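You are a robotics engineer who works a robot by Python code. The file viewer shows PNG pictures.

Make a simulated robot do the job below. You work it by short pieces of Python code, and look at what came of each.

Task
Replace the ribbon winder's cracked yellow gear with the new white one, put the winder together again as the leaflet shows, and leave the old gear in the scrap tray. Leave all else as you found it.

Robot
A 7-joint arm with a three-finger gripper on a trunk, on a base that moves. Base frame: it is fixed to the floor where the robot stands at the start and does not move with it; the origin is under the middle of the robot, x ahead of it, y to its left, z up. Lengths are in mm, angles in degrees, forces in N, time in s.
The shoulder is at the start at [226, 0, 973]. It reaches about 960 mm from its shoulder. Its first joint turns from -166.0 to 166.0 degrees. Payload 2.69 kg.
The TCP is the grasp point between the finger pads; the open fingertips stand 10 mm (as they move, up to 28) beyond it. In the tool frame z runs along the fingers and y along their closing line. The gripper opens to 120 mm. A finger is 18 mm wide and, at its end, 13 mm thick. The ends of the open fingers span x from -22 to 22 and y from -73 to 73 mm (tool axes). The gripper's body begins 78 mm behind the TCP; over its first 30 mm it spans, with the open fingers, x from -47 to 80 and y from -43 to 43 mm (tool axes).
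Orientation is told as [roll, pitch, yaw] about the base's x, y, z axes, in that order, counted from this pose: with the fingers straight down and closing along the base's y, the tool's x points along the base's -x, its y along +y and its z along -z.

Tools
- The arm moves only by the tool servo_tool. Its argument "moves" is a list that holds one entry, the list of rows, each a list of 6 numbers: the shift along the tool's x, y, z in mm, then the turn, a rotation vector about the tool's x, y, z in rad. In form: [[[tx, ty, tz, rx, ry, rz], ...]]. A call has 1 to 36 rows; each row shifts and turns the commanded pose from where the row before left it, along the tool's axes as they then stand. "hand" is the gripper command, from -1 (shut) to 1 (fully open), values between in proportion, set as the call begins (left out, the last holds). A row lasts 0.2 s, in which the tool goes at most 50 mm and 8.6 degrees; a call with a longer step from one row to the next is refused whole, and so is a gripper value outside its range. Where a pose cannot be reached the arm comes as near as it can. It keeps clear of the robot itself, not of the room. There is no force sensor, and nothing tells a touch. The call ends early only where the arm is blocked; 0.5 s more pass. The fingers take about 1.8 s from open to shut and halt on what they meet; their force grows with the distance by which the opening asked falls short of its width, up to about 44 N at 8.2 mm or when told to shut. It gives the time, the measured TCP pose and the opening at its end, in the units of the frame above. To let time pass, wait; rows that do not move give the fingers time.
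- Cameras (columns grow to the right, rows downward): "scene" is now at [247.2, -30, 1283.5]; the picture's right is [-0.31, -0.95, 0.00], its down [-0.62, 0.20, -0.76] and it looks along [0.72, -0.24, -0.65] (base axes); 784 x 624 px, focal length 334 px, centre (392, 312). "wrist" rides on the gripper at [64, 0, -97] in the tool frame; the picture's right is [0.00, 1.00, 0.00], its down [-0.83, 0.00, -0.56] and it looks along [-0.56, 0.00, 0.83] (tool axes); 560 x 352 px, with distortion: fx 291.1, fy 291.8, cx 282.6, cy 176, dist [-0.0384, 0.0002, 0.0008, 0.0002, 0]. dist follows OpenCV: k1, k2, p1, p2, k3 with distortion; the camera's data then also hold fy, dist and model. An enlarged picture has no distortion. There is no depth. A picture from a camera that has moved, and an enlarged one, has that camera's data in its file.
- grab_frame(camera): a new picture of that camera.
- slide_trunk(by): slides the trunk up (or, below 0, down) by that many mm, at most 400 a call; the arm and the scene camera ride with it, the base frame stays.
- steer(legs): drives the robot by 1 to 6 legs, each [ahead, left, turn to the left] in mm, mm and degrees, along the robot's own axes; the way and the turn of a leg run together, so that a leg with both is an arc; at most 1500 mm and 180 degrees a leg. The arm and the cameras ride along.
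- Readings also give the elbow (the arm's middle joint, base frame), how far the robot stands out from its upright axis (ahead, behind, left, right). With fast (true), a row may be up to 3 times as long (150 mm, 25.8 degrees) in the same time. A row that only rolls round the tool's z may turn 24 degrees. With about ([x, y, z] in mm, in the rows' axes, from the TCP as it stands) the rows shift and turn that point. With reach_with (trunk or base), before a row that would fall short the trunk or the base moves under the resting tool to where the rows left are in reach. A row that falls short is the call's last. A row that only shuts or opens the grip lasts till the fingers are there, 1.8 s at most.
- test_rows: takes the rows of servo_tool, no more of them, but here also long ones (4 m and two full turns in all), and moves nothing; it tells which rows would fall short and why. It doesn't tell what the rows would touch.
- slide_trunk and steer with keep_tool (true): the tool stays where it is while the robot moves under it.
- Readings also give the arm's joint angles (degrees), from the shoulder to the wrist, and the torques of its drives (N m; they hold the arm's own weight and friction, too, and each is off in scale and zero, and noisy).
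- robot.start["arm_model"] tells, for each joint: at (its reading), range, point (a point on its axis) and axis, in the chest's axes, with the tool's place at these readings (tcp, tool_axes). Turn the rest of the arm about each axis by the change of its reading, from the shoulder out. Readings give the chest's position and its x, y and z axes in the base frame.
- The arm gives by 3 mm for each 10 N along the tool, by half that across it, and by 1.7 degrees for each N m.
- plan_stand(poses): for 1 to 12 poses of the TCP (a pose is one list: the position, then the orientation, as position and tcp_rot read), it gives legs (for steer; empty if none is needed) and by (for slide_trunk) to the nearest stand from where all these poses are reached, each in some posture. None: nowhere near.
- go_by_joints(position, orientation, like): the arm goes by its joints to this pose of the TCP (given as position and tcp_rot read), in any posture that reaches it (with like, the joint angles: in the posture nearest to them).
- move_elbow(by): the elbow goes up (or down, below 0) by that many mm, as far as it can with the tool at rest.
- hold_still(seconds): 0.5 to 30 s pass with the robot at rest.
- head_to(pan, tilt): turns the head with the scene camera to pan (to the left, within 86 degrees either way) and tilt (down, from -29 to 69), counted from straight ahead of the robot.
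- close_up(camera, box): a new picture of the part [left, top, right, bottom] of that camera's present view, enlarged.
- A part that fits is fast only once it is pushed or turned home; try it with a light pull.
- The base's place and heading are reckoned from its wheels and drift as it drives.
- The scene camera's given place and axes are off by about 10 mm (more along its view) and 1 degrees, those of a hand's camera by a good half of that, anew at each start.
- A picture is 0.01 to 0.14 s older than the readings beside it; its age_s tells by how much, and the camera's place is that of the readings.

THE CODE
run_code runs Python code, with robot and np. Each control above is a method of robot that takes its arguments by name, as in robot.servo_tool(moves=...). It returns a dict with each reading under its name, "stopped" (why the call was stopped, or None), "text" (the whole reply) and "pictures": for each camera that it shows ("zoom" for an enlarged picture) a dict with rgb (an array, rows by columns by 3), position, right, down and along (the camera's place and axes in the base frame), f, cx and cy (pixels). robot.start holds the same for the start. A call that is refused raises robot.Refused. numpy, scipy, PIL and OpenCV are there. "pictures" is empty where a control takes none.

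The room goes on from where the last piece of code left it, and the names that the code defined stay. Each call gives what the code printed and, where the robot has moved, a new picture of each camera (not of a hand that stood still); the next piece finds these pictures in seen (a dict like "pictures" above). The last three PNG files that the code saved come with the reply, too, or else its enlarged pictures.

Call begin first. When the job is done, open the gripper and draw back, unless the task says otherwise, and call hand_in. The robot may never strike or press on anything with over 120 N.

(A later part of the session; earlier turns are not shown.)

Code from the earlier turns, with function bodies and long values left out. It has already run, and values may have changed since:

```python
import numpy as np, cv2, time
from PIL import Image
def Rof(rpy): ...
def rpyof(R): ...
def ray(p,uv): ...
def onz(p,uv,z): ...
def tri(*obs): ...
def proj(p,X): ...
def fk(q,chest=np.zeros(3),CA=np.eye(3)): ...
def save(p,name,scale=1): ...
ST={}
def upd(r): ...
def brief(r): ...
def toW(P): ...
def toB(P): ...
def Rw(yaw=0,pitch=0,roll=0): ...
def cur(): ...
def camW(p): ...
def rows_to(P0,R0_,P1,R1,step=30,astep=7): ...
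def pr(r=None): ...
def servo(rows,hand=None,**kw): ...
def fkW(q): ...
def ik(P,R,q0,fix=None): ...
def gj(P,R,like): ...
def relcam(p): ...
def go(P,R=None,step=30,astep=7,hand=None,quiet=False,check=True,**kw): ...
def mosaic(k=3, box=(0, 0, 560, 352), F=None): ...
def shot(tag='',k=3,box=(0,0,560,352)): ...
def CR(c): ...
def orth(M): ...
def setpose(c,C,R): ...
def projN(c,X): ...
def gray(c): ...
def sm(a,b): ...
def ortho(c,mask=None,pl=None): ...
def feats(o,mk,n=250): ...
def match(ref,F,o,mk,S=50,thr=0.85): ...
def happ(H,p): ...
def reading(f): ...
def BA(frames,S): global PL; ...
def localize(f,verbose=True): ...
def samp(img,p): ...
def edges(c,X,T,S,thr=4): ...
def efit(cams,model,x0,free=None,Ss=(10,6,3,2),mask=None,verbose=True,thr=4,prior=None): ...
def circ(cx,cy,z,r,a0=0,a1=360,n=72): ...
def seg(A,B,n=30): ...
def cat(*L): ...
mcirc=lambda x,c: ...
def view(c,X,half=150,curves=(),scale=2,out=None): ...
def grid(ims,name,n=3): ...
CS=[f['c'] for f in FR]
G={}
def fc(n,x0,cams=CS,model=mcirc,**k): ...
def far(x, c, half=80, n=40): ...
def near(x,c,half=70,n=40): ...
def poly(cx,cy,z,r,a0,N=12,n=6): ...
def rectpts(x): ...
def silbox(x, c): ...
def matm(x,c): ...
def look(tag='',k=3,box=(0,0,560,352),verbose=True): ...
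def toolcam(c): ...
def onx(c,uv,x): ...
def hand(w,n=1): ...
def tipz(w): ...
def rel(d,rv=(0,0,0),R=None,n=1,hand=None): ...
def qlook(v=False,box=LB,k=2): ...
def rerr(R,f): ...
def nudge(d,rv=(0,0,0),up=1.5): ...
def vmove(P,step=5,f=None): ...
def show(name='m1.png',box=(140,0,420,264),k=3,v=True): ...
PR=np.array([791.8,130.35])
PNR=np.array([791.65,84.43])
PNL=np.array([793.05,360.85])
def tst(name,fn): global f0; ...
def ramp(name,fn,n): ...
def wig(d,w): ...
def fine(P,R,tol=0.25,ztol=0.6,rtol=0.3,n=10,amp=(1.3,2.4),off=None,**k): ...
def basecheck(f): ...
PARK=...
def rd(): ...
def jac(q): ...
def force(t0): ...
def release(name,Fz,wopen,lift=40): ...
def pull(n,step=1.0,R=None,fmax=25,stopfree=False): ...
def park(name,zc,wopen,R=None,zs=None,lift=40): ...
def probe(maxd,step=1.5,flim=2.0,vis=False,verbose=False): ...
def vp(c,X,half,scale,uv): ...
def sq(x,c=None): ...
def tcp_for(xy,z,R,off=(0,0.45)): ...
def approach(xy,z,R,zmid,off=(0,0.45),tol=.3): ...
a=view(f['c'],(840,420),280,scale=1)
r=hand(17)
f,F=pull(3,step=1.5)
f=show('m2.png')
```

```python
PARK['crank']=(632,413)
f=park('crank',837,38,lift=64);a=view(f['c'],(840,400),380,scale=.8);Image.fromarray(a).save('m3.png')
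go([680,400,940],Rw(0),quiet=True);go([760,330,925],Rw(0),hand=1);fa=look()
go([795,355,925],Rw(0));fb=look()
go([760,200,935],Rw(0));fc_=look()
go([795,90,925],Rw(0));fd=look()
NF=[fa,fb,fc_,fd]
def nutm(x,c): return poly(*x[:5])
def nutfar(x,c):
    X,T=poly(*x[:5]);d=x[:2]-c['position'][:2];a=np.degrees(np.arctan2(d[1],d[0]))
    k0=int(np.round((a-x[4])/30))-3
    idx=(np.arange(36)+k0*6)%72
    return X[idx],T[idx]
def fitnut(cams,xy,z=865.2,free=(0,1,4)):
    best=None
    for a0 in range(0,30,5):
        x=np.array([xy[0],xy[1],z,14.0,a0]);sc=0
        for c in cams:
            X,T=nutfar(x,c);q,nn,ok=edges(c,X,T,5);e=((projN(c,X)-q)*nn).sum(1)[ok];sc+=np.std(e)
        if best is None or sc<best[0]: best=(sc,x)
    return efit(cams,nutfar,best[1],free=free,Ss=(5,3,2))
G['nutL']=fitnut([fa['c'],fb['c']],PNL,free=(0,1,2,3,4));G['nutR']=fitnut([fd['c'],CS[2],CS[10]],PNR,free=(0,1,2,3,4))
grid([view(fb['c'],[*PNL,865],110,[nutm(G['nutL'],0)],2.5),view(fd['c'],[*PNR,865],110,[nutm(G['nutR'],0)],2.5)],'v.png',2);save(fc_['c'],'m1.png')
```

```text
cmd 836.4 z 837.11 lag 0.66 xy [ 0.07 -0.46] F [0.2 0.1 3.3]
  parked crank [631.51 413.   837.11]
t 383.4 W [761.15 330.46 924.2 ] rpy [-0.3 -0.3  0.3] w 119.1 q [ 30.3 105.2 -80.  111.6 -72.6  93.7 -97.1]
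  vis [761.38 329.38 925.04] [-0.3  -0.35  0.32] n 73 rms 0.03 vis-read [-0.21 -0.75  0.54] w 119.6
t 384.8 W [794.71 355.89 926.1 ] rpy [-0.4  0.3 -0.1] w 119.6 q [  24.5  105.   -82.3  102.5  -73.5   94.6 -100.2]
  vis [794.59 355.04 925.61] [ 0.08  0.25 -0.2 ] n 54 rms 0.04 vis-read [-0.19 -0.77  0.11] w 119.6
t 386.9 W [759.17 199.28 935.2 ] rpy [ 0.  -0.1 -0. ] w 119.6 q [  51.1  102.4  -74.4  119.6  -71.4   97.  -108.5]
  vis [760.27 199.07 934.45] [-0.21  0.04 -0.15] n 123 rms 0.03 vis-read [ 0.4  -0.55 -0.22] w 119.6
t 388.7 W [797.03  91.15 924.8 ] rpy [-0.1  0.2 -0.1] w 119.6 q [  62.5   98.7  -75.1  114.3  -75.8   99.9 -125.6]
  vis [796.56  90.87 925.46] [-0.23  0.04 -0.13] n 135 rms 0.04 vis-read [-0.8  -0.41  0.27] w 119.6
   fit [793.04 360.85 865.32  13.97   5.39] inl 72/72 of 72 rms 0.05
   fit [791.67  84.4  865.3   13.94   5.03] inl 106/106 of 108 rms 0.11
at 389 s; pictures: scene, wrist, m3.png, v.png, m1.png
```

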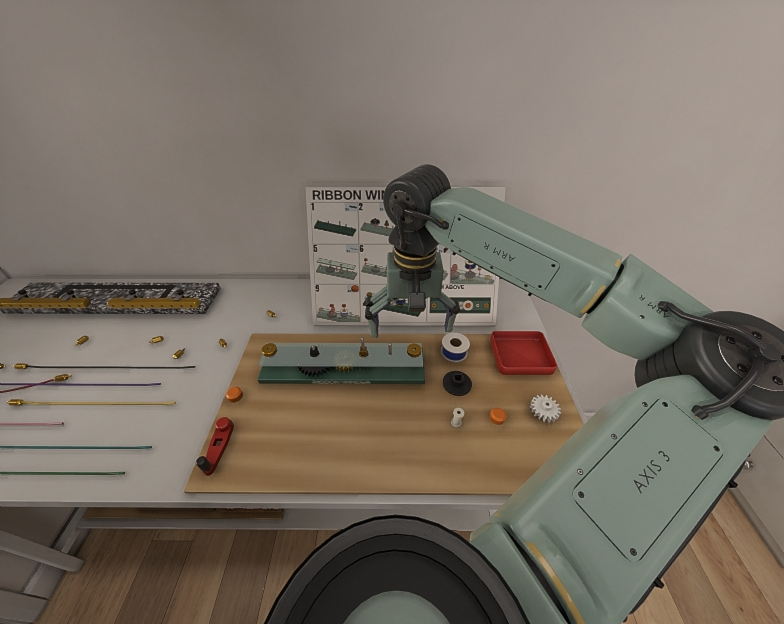

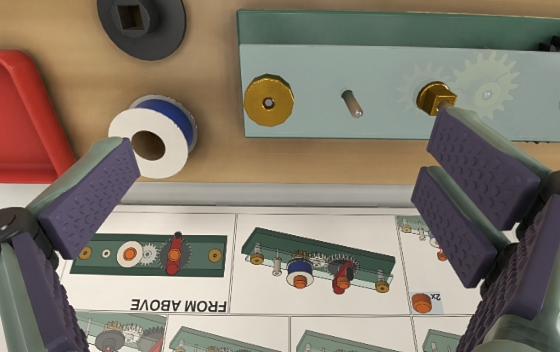

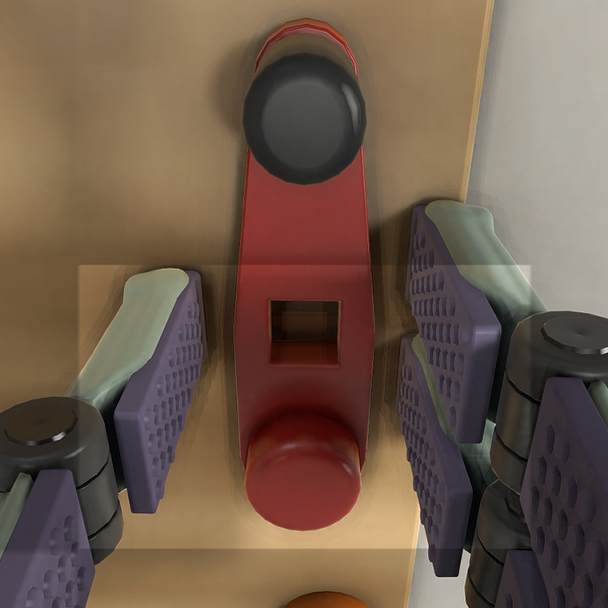

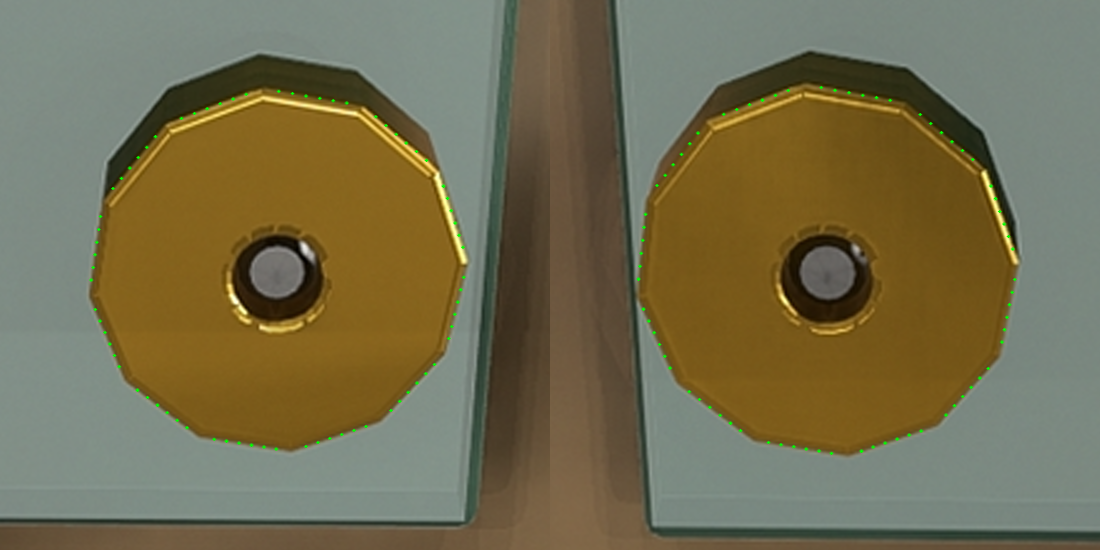

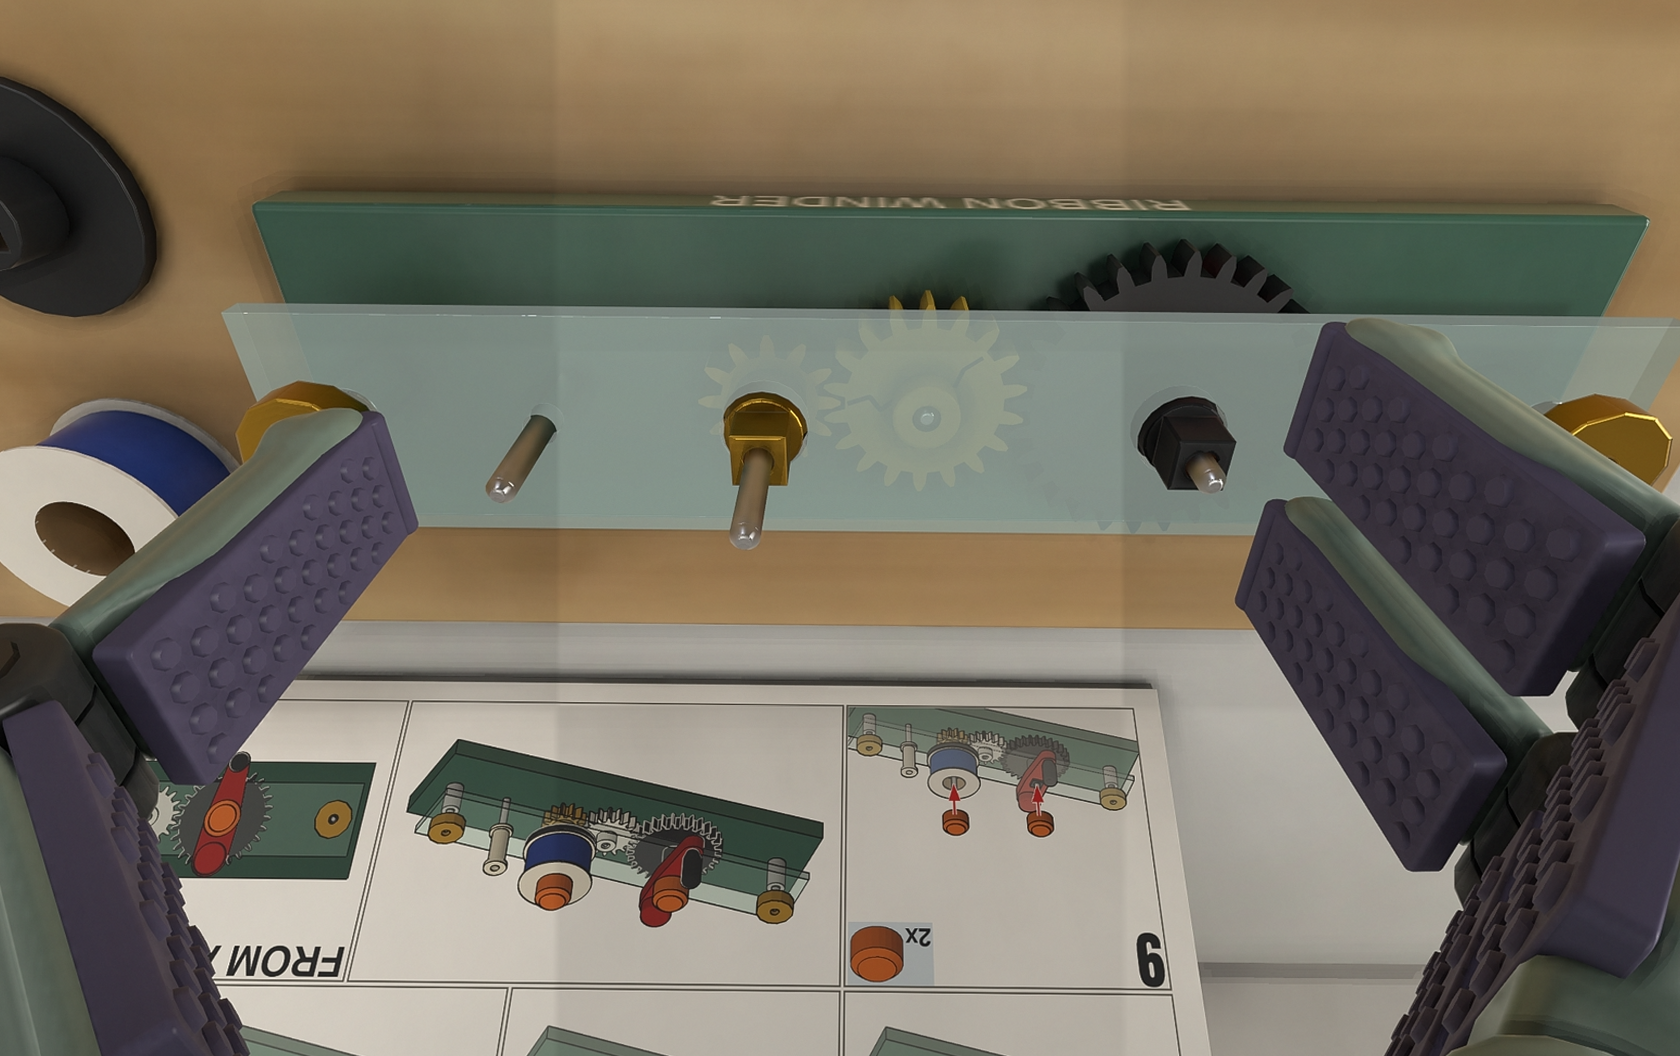

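```python
PNL=G['nutL'][:2].copy();PNR=G['nutR'][:2].copy()
print('roller pin',*tri((fc_['c'],(500,489)),(fd['c'],(1069,337))))
print(view(fd['c'],[*PR,875],60,out='x.png').shape)
RN=Rw(-70)
go([PNR[0],PNR[1],925],RN,hand=36/60-1)
approach(PNR,882.3,RN,905,off=(0,.3),tol=.25)
t_free=ST['joint torques'].copy()
r=hand(0);pr(r);f=show();t0=ST['joint torques'].copy()
def yawof(R): return np.degrees(np.arctan2(-R[0,1],R[1,1]))
def roll(deg,dz=0,step=10):
    n=int(np.ceil(abs(deg)/step));return servo([[0.,0.,-dz/n,0.,0.,float(-np.radians(deg)/n)]]*n)
for i in range(4):
    r=roll(5,step=2.5);g=qlook();print(g['Pv'],rpyof(g['Rv']),g['n'],'F',force(t0).round(1),'tau7',ST['joint torques'][6],g['w'])
f=show('m2.png')
```

```text
roller pin [791.95 129.94 877.01] [0.12 0.12]
(240, 240, 3)
t 391.6 W [791.9   84.21 924.5 ] rpy [  0.3   0.3 -69.9] w 36.0 q [ 66.  105.7 -79.3 115.4 -71.1  92.2 -58.7]
  fine [791.15  84.78 905.58] [  0.05  -0.14 -69.72] err [ 0.24 -0.48 -0.58] it 1 n 22 w 36.0
  fine [791.62  84.21 882.28] [  0.08  -0.14 -69.73] err [-0.23  0.09  0.02] it 5 n 20 w 36.0
t 403.4 W [791.48  84.48 881.9 ] rpy [ -0.1   0.  -69.8] w 26.1 q [ 65.6 103.1 -84.1 117.5 -75.7  89.2 -57.7]
  vis [791.21  84.05 882.16] [ -0.05  -0.14 -69.75] n 24 rms 0.06 vis-read [-0.43  0.14  0.24] w 26.1
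[791.24  83.97 882.27] [ -0.06  -0.1  -65.13] 22 F [2.7 0.6 0.2] tau7 -0.05 26.1
[791.28  83.95 882.23] [ -0.04  -0.14 -59.92] 23 F [ 3.1  0.8 -0.1] tau7 -0.02 26.1
[791.3   83.89 882.15] [  0.01  -0.15 -54.9 ] 33 F [3.1 0.8 0.3] tau7 -0.07 26.1
[791.38  83.8  882.5 ] [ -0.08  -0.06 -49.95] 38 F [ 3.5  1.3 -0.2] tau7 -0.04 26.1
  vis [791.38  83.8  882.43] [ -0.08  -0.08 -49.93] n 38 rms 0.04 vis-read [-0.3  -0.04 -0.27] w 26.1
at 409 s; pictures: scene, wrist, x.png, m1.png, m2.png
```

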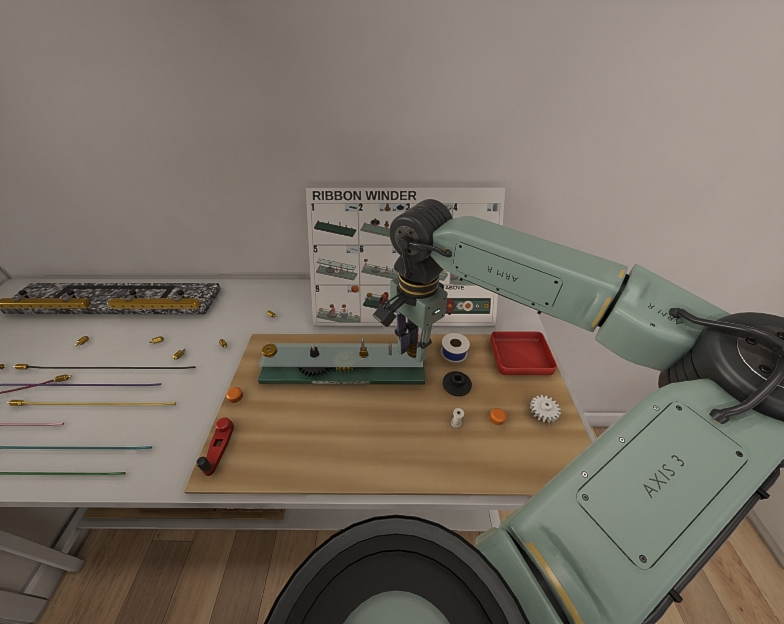

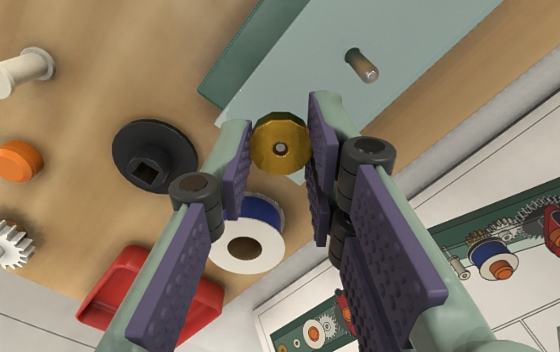

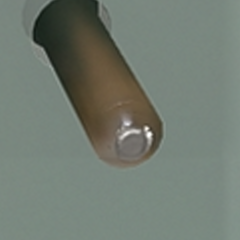

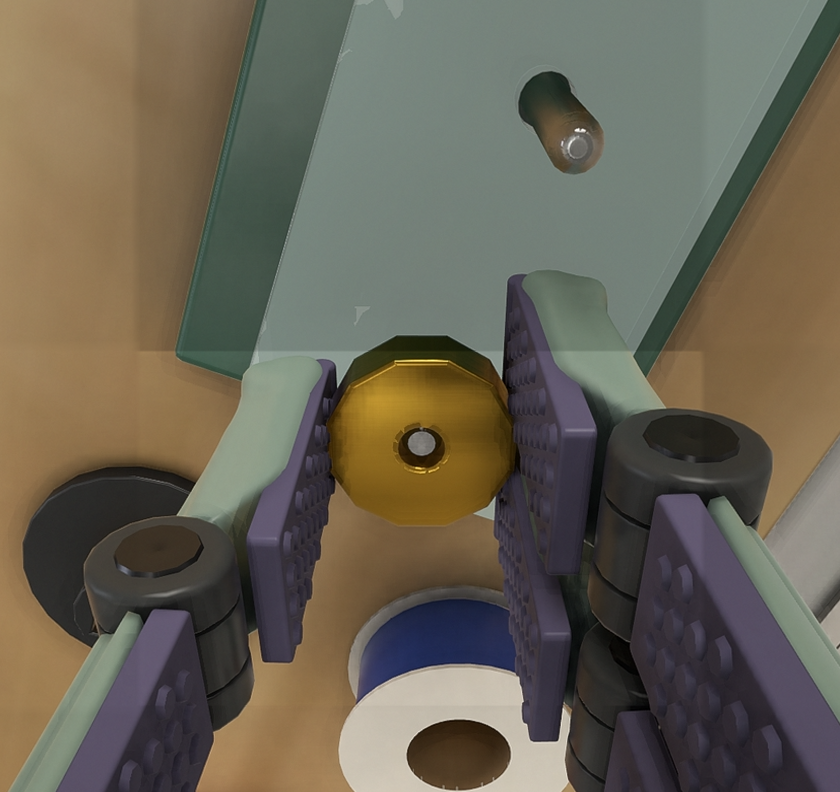

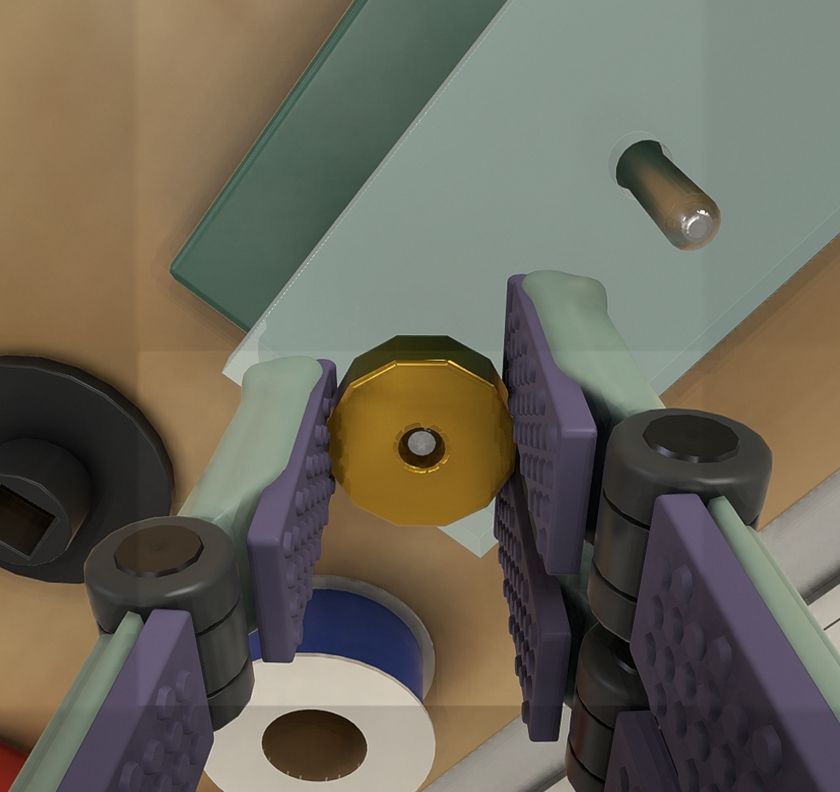

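```python
for i in range(7):
    r=roll(10,step=5);g=qlook();print(g['Pv'],rpyof(g['Rv']),g['n'],'F',force(t0).round(1),'tau7',ST['joint torques'][6],g['w'])
f,F=pull(2,step=1.0)
f=show('m2.png')
```

```text
[791.51  83.88 882.21] [ -0.05  -0.14 -39.75] 46 F [ 3.2  0.9 -0.4] tau7 0.01 26.1
[791.56  83.77 882.19] [ -0.01  -0.14 -29.92] 47 F [3.7 1.1 0.2] tau7 -0.02 26.1
[791.73  83.76 882.39] [ -0.05  -0.07 -19.99] 55 F [ 3.2  0.6 -0.3] tau7 0.07 26.1
[791.88  83.77 882.48] [-0.07 -0.02 -9.93] 57 F [ 4.5  1.4 -0.7] tau7 -0.02 26.1
[791.94  83.79 882.35] [-0.06 -0.1  -0.11] 69 F [ 5.   1.2 -0.5] tau7 0.0 26.1
[791.98  83.84 882.37] [-0.06 -0.15 10.15] 62 F [7.8 1.1 1.9] tau7 -0.05 26.1
[792.    83.94 882.35] [-0.15 -0.22 20.01] 70 F [8.4 0.7 1.3] tau7 -0.03 26.1
   cmd +1.0 moved [ 0.   -0.03  0.  ] F [-3.4  0.1 -2.1] w 26.1
   cmd +2.0 moved [-0.03 -0.03  0.01] F [-0.8  0.5 -4.3] w 26.1
  vis [791.97  83.99 882.43] [-0.13 -0.22 20.06] n 70 rms 0.04 vis-read [0.29 0.43 0.13] w 26.1
at 421 s; pictures: scene, wrist, m2.png
```

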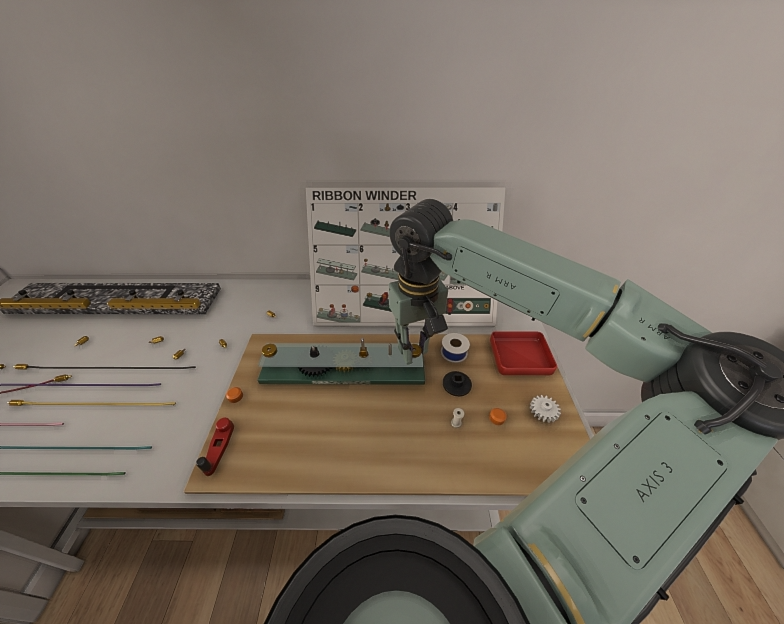

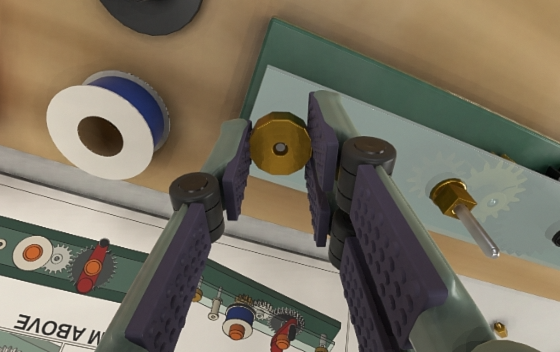

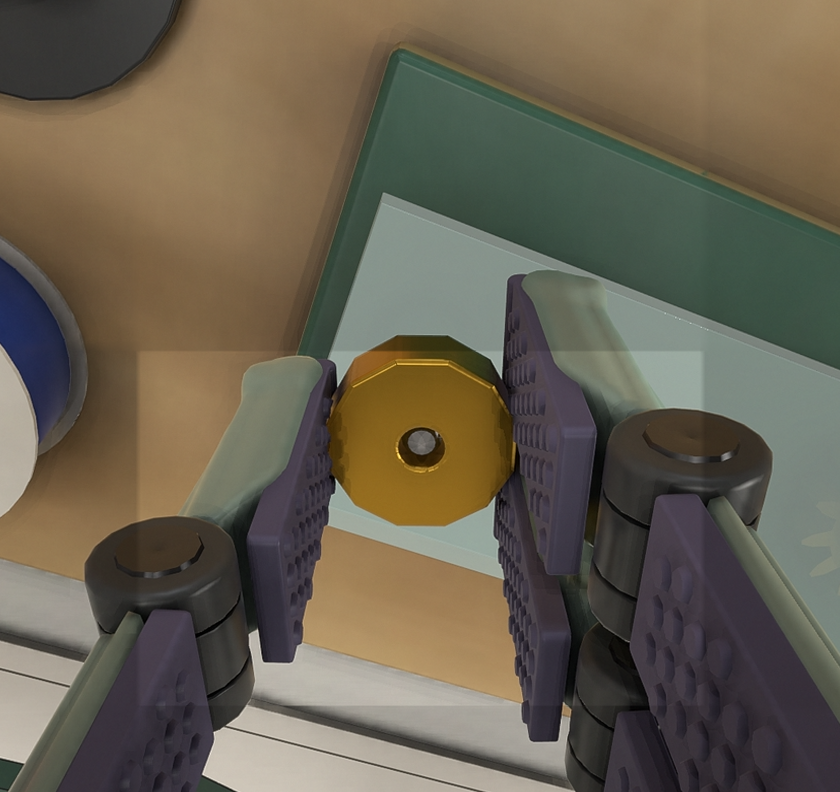

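```python
NOFF=(0.16,0.55)
rel([0,0,-2],R=f['Rv'])
def settle_tau():
    upd(robot.hold_still(seconds=0.5));return ST['joint torques'].copy()
def stroke_out(xy,z,psi0=20.0,span=300,chunk=60,verbose=True):
    hand(36)
    base={0:settle_tau()}
    for k in range(1,span//chunk+1):
        r=roll(-chunk,step=20);base[k]=settle_tau()
        if r.get('stopped') or 'out of reach' in r['text']: pr(r);raise RuntimeError('roll back')
    R=Rw(psi0-span);fine(tcp_for(xy,z,R,NOFF),R,tol=.35,rtol=.6,amp=(1.2,1.8),n=4)
    hand(0);K=span//chunk
    log=[(K,force(base[K]).round(1))]
    for k in range(K-1,-1,-1):
        r=roll(chunk,dz=chunk/360,step=15);settle_tau();log.append((k,force(base[k]).round(1),round(ST['joint torques'][6]-base[k][6],2)))
        if r.get('stopped') or np.abs(log[-1][1]).max()>20: pr(r);print(log);raise RuntimeError('force')
    if verbose: print('  ',log)
    f=qlook();print('  end',f['Pv'],rpyof(f['Rv']),f['w'],'nut xy',(f['Pv']+f['Rv']@np.array([*NOFF,0]))[:2],ST['joint angles'])
    return f,base[0]
f,tb=stroke_out(PNR,882.5)
f,F=pull(2,step=1.0)
f=show('m2.png');print(fitnut([f['c']],PNR,866.4,free=(2,4)))
```

```text
fine [792.42  84.63 882.56] [-0.25  0.22 79.98] err [-0.18 -0.16 -0.06] it 2 n 38 w 35.8
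   [(5, array([-1.7,  0.2, -1. ])), (4, array([-2.3,  0. , -1.5]), np.float64(0.02)), (3, array([-1.8,  0.5,  1.1]), np.float64(0.01)), (2, array([-1.3, -0.4,  0.1]), np.float64(-0.02)), (1, array([-2.8, -0.7,  1.1]), np.float64(-0.01)), (0, array([-3.8, -0.2,  2.6]), np.float64(0.02))]
  end [791.67  83.7  882.86] [-0.12 -0.11 20.48] 26.0 nut xy [791.33  84.16] [  64.4   95.7  -78.9  117.3  -79.9   97.1 -146.4]
   cmd +1.0 moved [0.01 0.01 0.08] F [ 2.9  0.2 -2.6] w 26.0
   cmd +2.0 moved [0.05 0.01 0.11] F [-0.  -2.4 -4.2] w 26.0
  vis [791.76  83.78 882.95] [-0.16 -0.   20.13] n 70 rms 0.04 vis-read [-0.07 -0.5   0.27] w 26.0
   fit [791.67  84.4  866.68  14.     4.15] inl 29/31 of 36 rms 0.16
[791.67  84.4  866.68  14.     4.15]
at 446 s; pictures: scene, wrist, m2.png
```

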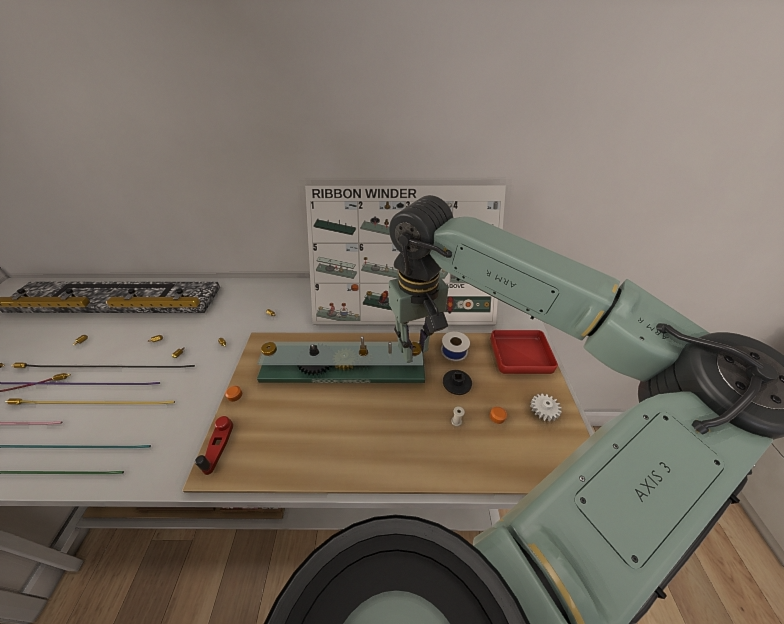

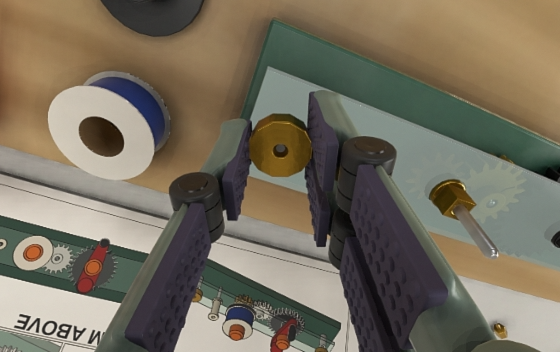

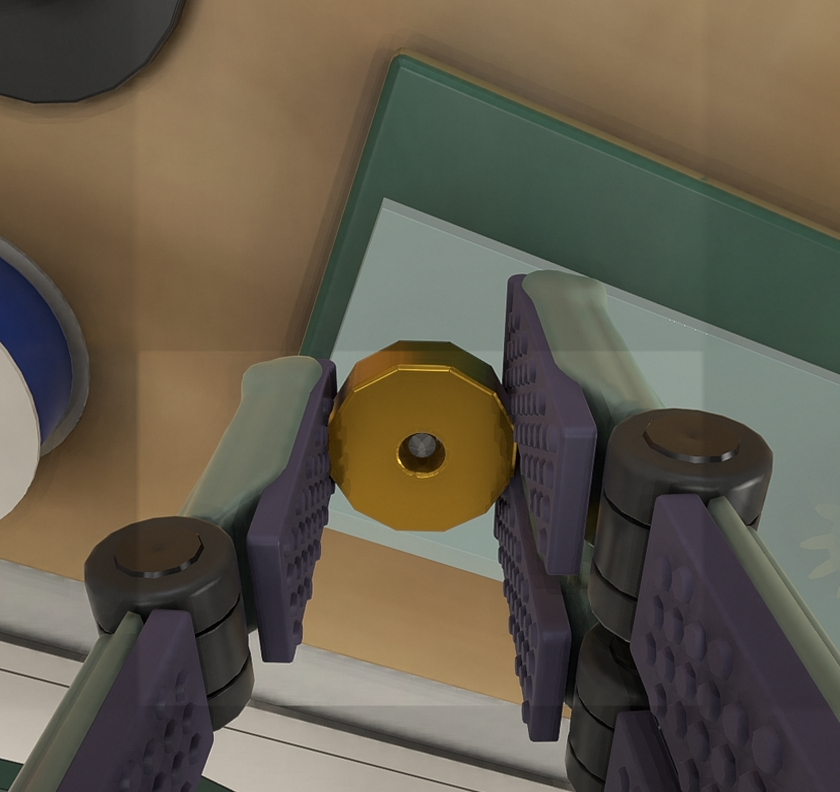

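```python
TURN={'R':390}
def unscrew(name,xy,z,nmax=4,psi0=20.0):
    for s in range(nmax):
        f,tb=stroke_out(xy,z,psi0,verbose=False);TURN[name]+=300
        rel([0,0,2.5],R=f['Rv']);g=qlook();F=force(tb);dz=g['Pv'][2]-f['Pv'][2]
        print('  turns %.2f'%(TURN[name]/360),'pull moved %.2f'%dz,'F',F.round(1))
        if dz>1.3: return True,g
        rel([0,0,-2.5],R=f['Rv']);z+=0.85
    return False,g
rel([0,0,-2],R=f['Rv'])
free,g=unscrew('R',PNR,883.4,4)
f=show('m2.png');print(free,fitnut([f['c']],PNR,f['Pv'][2]-16.5,free=(2,4)))
```

```text
fine [792.57  84.42 883.26] [-0.22  0.36 80.28] err [-0.33  0.05  0.14] it 1 n 37 w 35.4
  end [792.16  83.42 883.82] [-0.14 -0.21 20.07] 26.0 nut xy [791.82  83.88] [  64.1   93.5  -78.1  117.4  -81.5   98.8 -145.6]
  turns 1.92 pull moved 0.06 F [-0.1 -2.8 -4.8]
  fine [792.29  84.53 883.87] [-0.13  0.44 80.06] err [-0.05 -0.06  0.38] it 2 n 38 w 35.5
  end [792.47  84.25 884.37] [-0.24 -0.25 20.44] 26.0 nut xy [792.13  84.71] [  64.    93.   -78.4  117.6  -82.2   98.7 -145.9]
  turns 2.75 pull moved -0.00 F [-0.7  0.1 -5.5]
  fine [792.46  84.36 884.72] [-0.4   0.21 80.19] err [-0.22  0.11  0.38] it 3 n 38 w 35.3
  end [791.9   83.72 885.37] [-0.25 -0.23 20.35] 26.0 nut xy [791.56  84.18] [  64.2   93.9  -78.7  117.7  -81.6   98.1 -145.9]
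  turns 3.58 pull moved -0.02 F [-0.4 -3.2 -3.7]
  fine [792.42  84.7  885.53] [-0.33  0.42 79.95] err [-0.18 -0.24  0.42] it 1 n 40 w 35.6
  end [792.55  84.2  886.03] [-0.75 -0.17 20.29] 26.2 nut xy [792.21  84.66] [  64.1   95.1  -79.7  117.7  -81.3   97.  -145.7]
  turns 4.42 pull moved 2.47 F [-0.7 -0.8  0.4]
  vis [792.69  84.41 888.51] [-0.61 -0.2  19.97] n 78 rms 0.04 vis-read [ 0.37 -0.27 -0.56] w 26.2
   fit [791.67  84.4  872.86  14.     7.9 ] inl 6/10 of 36 rms 0.56
True [791.67  84.4  872.86  14.     7.9 ]
at 538 s; pictures: scene, wrist, m2.png
```

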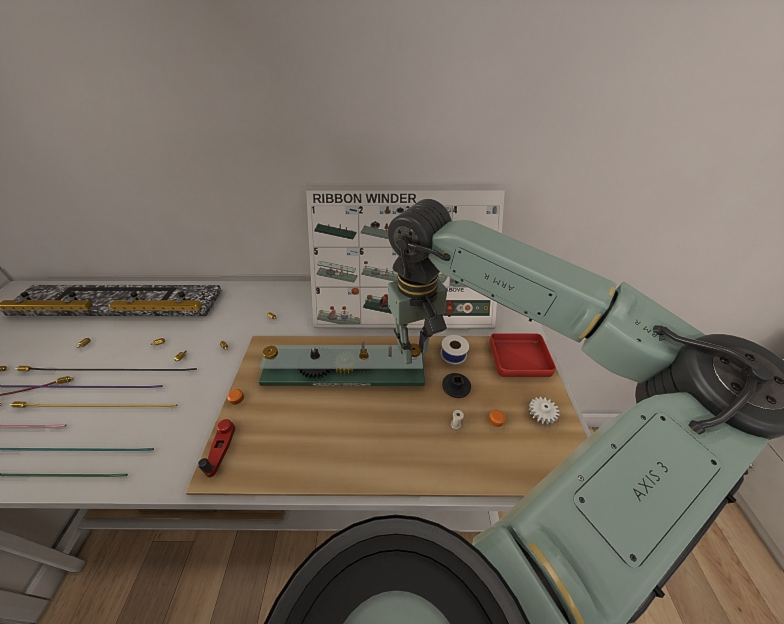

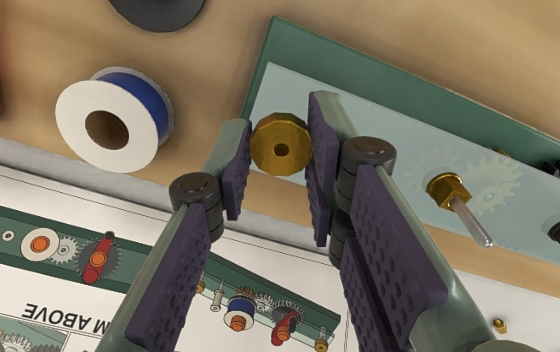

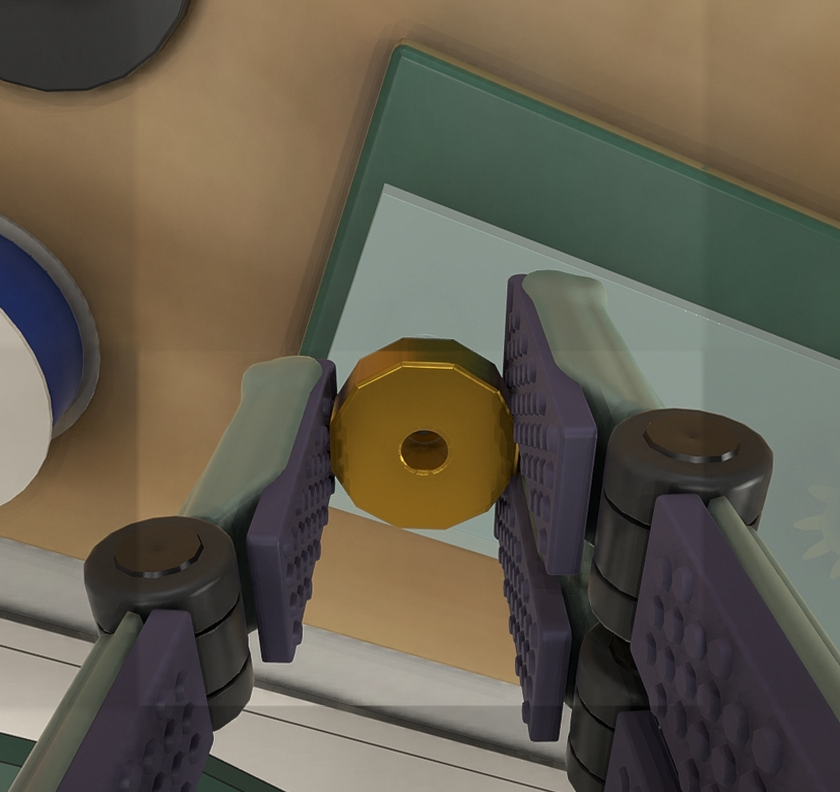

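```python
rel([0,0,12],R=f['Rv'],n=6);g=qlook(True);rel([0,0,35],R=f['Rv'],n=5);f=show('m1.png');FNR0=f
PARK['nutR']=(615,-45)
f=park('nutR',838.3,40,lift=64);a=view(f['c'],(840,420),280,scale=1);Image.fromarray(a).save('m3.png')
```

```text
vis [792.43  84.36 900.31] [-0.59 -0.22 19.98] n 88 rms 0.02 vis-read [-0.05  0.06  0.34] w 26.2
  vis [792.22  84.34 934.96] [-0.59 -0.23 19.99] n 124 rms 0.08 vis-read [-0.31  0.07  0.51] w 26.2
   cmd 836.8 z 838.44 lag 1.63 xy [-0.8  0.5] F [ 0.8 -0.3  5.4]
  parked nutR [613.66 -45.08 838.4 ]
at 557 s; pictures: scene, wrist, m1.png, m3.png
```

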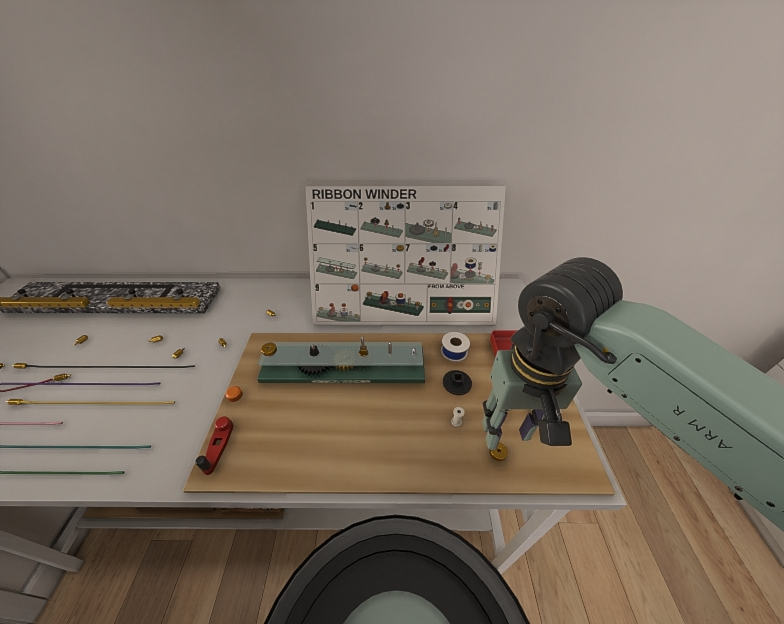

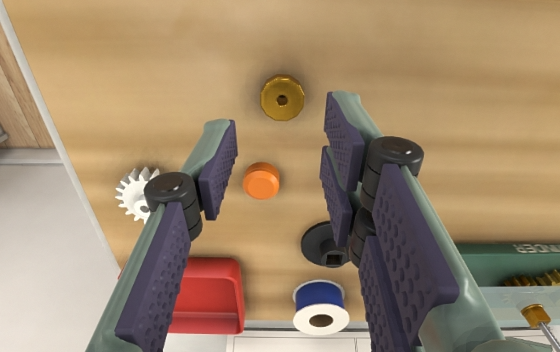

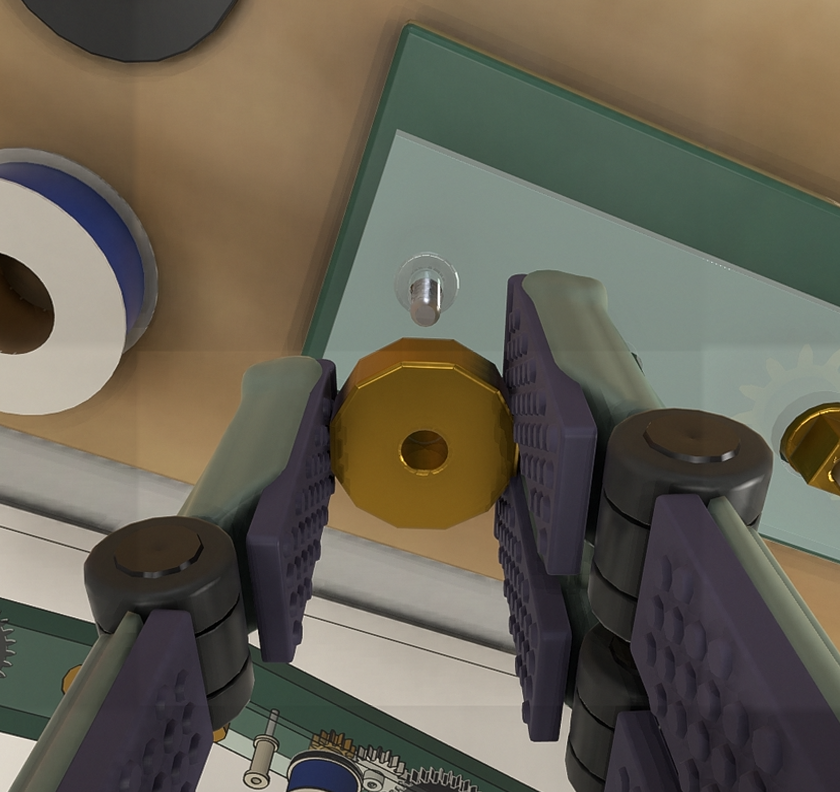

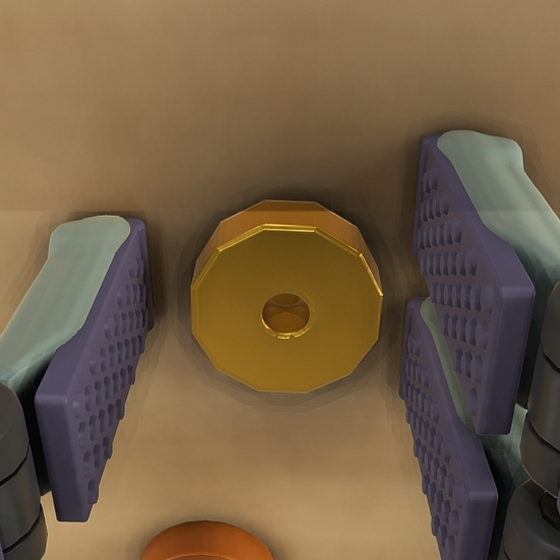

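```python
def stroke_out(xy,z,psi0=20.0,span=270,chunk=90,verbose=True):
    hand(36);R=Rw(psi0);fine(tcp_for(xy,z,R,(0.1,0.4)),R,tol=.35,rtol=.4,amp=(1.2,1.8),n=5)
    base={0:settle_tau()};K=span//chunk
    for k in range(1,K+1):
        r=roll(-chunk,step=20);base[k]=settle_tau()
        if r.get('stopped') or 'out of reach' in r['text']: pr(r);raise RuntimeError('roll back')
    hand(0)
    log=[force(base[K]).round(1).tolist()]
    for k in range(K-1,-1,-1):
        r=roll(chunk,dz=chunk/360,step=15);settle_tau();log.append(force(base[k]).round(1).tolist()+[float(round(ST['joint torques'][6]-base[k][6],2))])
        if r.get('stopped') or np.abs(log[-1]).max()>20: pr(r);print(log);raise RuntimeError('force')
    print('  ',log)
    f=qlook();print('  end',f['Pv'],rpyof(f['Rv']),f['w'],f['n'],ST['joint angles'])
    return f,base[0]
def unscrew(name,xy,z,nmax=4,psi0=20.0,span=270):
    for s in range(nmax):
        f,tb=stroke_out(xy,z,psi0,span);TURN[name]+=span
        rel([0,0,2.5],R=f['Rv']);g=qlook();F=force(tb);dz=g['Pv'][2]-f['Pv'][2]
        print('  turns %.2f'%(TURN[name]/360),'pull moved %.2f'%dz,'F',F.round(1))
        if dz>1.3 and F[2]>-2: return True,g
        rel([0,0,-2.5],R=f['Rv']);z+=span/360
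    return False,g
go([680,-20,945],Rw(0),quiet=True);RN=Rw(20.4);go([PNL[0],PNL[1],935],RN,hand=36/60-1)
approach(PNL,882.3,RN,905,off=(0.1,.4),tol=.35)
TURN['L']=0
f=show('m1.png')
```

```text
t 561.5 W [788.9  361.14 936.4 ] rpy [ 0.1  0.1 20.5] w 35.8 q [  24.6  108.2  -83.2  102.7  -70.6   92.3 -120.8]
  fine [793.64 360.36 904.77] [ 0.17 -0.2  20.5 ] err [-0.37  0.15  0.23] it 1 n 31 w 35.8
  fine [793.46 360.8  881.9 ] [ 0.17 -0.17 20.48] err [-0.19 -0.29  0.4 ] it 1 n 30 w 35.8
  vis [793.56 360.86 881.78] [ 0.14 -0.17 20.47] n 30 rms 0.06 vis-read [-0.42 -0.99  0.5 ] w 35.8
at 568 s; pictures: scene, wrist, m1.png
```

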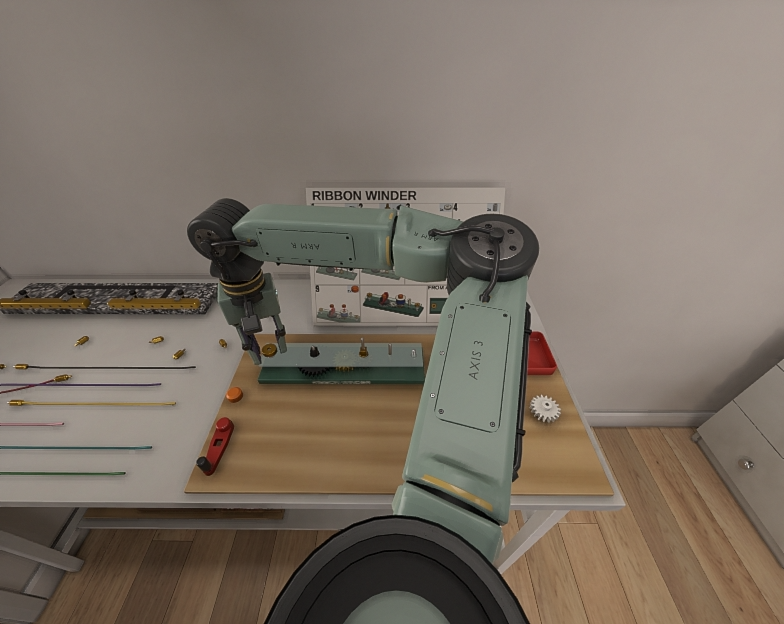

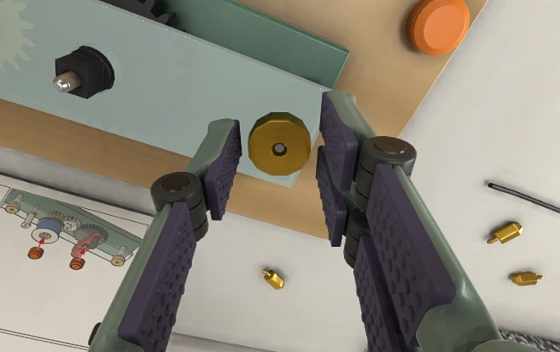

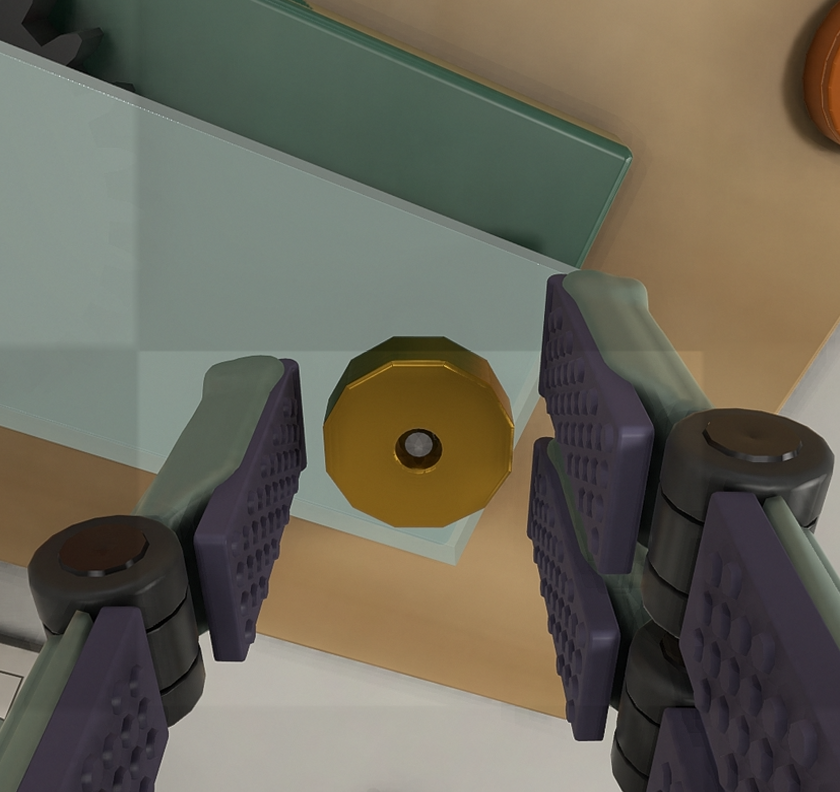

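```python
free,g=unscrew('L',PNL,882.3,6,psi0=20.4)
f=show('m2.png');print(free)
```

```text
fine [793.48 360.81 881.89] [ 0.17 -0.17 20.48] err [-0.2  -0.3   0.41] it 0 n 30 w 35.8
   [[0.8, 0.8, -1.5], [1.8, 1.8, 1.1, 0.06], [3.0, 1.7, 1.1, 0.03], [3.0, 2.0, 0.3, 0.01]]
  end [793.38 360.48 882.77] [-0.01  0.08 20.59] 26.6 35 [  23.2   94.2  -79.6  104.5  -83.1   99.  -118.3]
  turns 0.75 pull moved 0.02 F [ 2.2  1.5 -5. ]
  fine [793.36 360.72 882.91] [-0.01  0.12 20.61] err [-0.09 -0.21  0.14] it 1 n 31 w 35.5
   [[0.6, 1.3, -1.4], [-2.3, -0.1, -0.4, -0.02], [0.7, 0.1, 1.3, 0.09], [-0.1, -0.1, 2.9, -0.03]]
  end [793.27 360.34 883.8 ] [ 0.07 -0.3  20.87] 26.1 36 [  23.6   95.8  -80.6  104.7  -82.1   97.4 -118.7]
  turns 1.50 pull moved 0.10 F [-1.4 -0.6 -5. ]
  fine [793.3  360.32 884.31] [ 0.12 -0.2  20.64] err [-0.03  0.19 -0.51] it 1 n 31 w 36.1
   [[1.6, 1.8, -1.6], [0.9, 2.3, -1.6, 0.07], [1.2, 1.1, 1.3, 0.06], [0.9, -0.2, 3.2, -0.06]]
  end [793.53 360.5  884.36] [ 0.08 -0.21 20.95] 25.9 36 [  23.6   95.5  -80.7  104.7  -82.4   97.3 -118.8]
  turns 2.25 pull moved 0.21 F [-0.   0.6 -5.2]
  fine [793.4  360.55 884.7 ] [ 0.12 -0.19 20.71] err [-0.12 -0.04 -0.15] it 1 n 31 w 35.6
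   [[-0.9, 0.2, -1.1], [-1.3, 1.0, -1.2, 0.03], [0.9, 0.9, -1.4, 0.11], [-0.1, -0.1, 0.0, 0.09]]
  end [793.54 360.43 885.13] [ 0.08  0.02 20.47] 26.1 35 [  23.5   96.   -80.9  104.5  -81.9   97.2 -118.4]
  turns 3.00 pull moved -0.00 F [-0.8  0.  -5. ]
  fine [793.58 360.43 885.05] [ 0.11  0.02 20.45] err [-0.31  0.08  0.25] it 0 n 30 w 35.4
   [[-0.0, 0.3, -1.4], [1.3, 0.6, -1.8, 0.06], [0.5, 0.6, 1.4, 0.03], [0.3, -0.9, 2.4, -0.04]]
  end [792.83 360.52 885.46] [-0.04 -0.13 21.02] 26.2 36 [  23.2   94.2  -79.8  104.8  -83.4   98.7 -118.5]
  turns 3.75 pull moved 0.02 F [-2.7 -0.9 -1.4]
  fine [793.41 360.71 886.54] [-0.01 -0.07 20.46] err [-0.14 -0.2  -0.49] it 2 n 30 w 36.3
   [[1.4, 0.7, -1.1], [0.5, 0.6, -0.9, 0.06], [0.4, 1.0, -1.4, 0.09], [0.2, -0.1, 1.1, 0.04]]
  end [793.18 360.4  886.58] [-0.08 -0.22 20.6 ] 25.9 36 [  23.5   95.   -80.7  104.9  -83.    97.6 -118.3]
  turns 4.50 pull moved 1.73 F [-0.4 -0.3 -0.2]
  vis [793.2  360.42 888.23] [-0.11 -0.28 20.6 ] n 36 rms 0.06 vis-read [-0.53  0.01 -0.28] w 25.9
True
at 673 s; pictures: scene, wrist, m2.png
```

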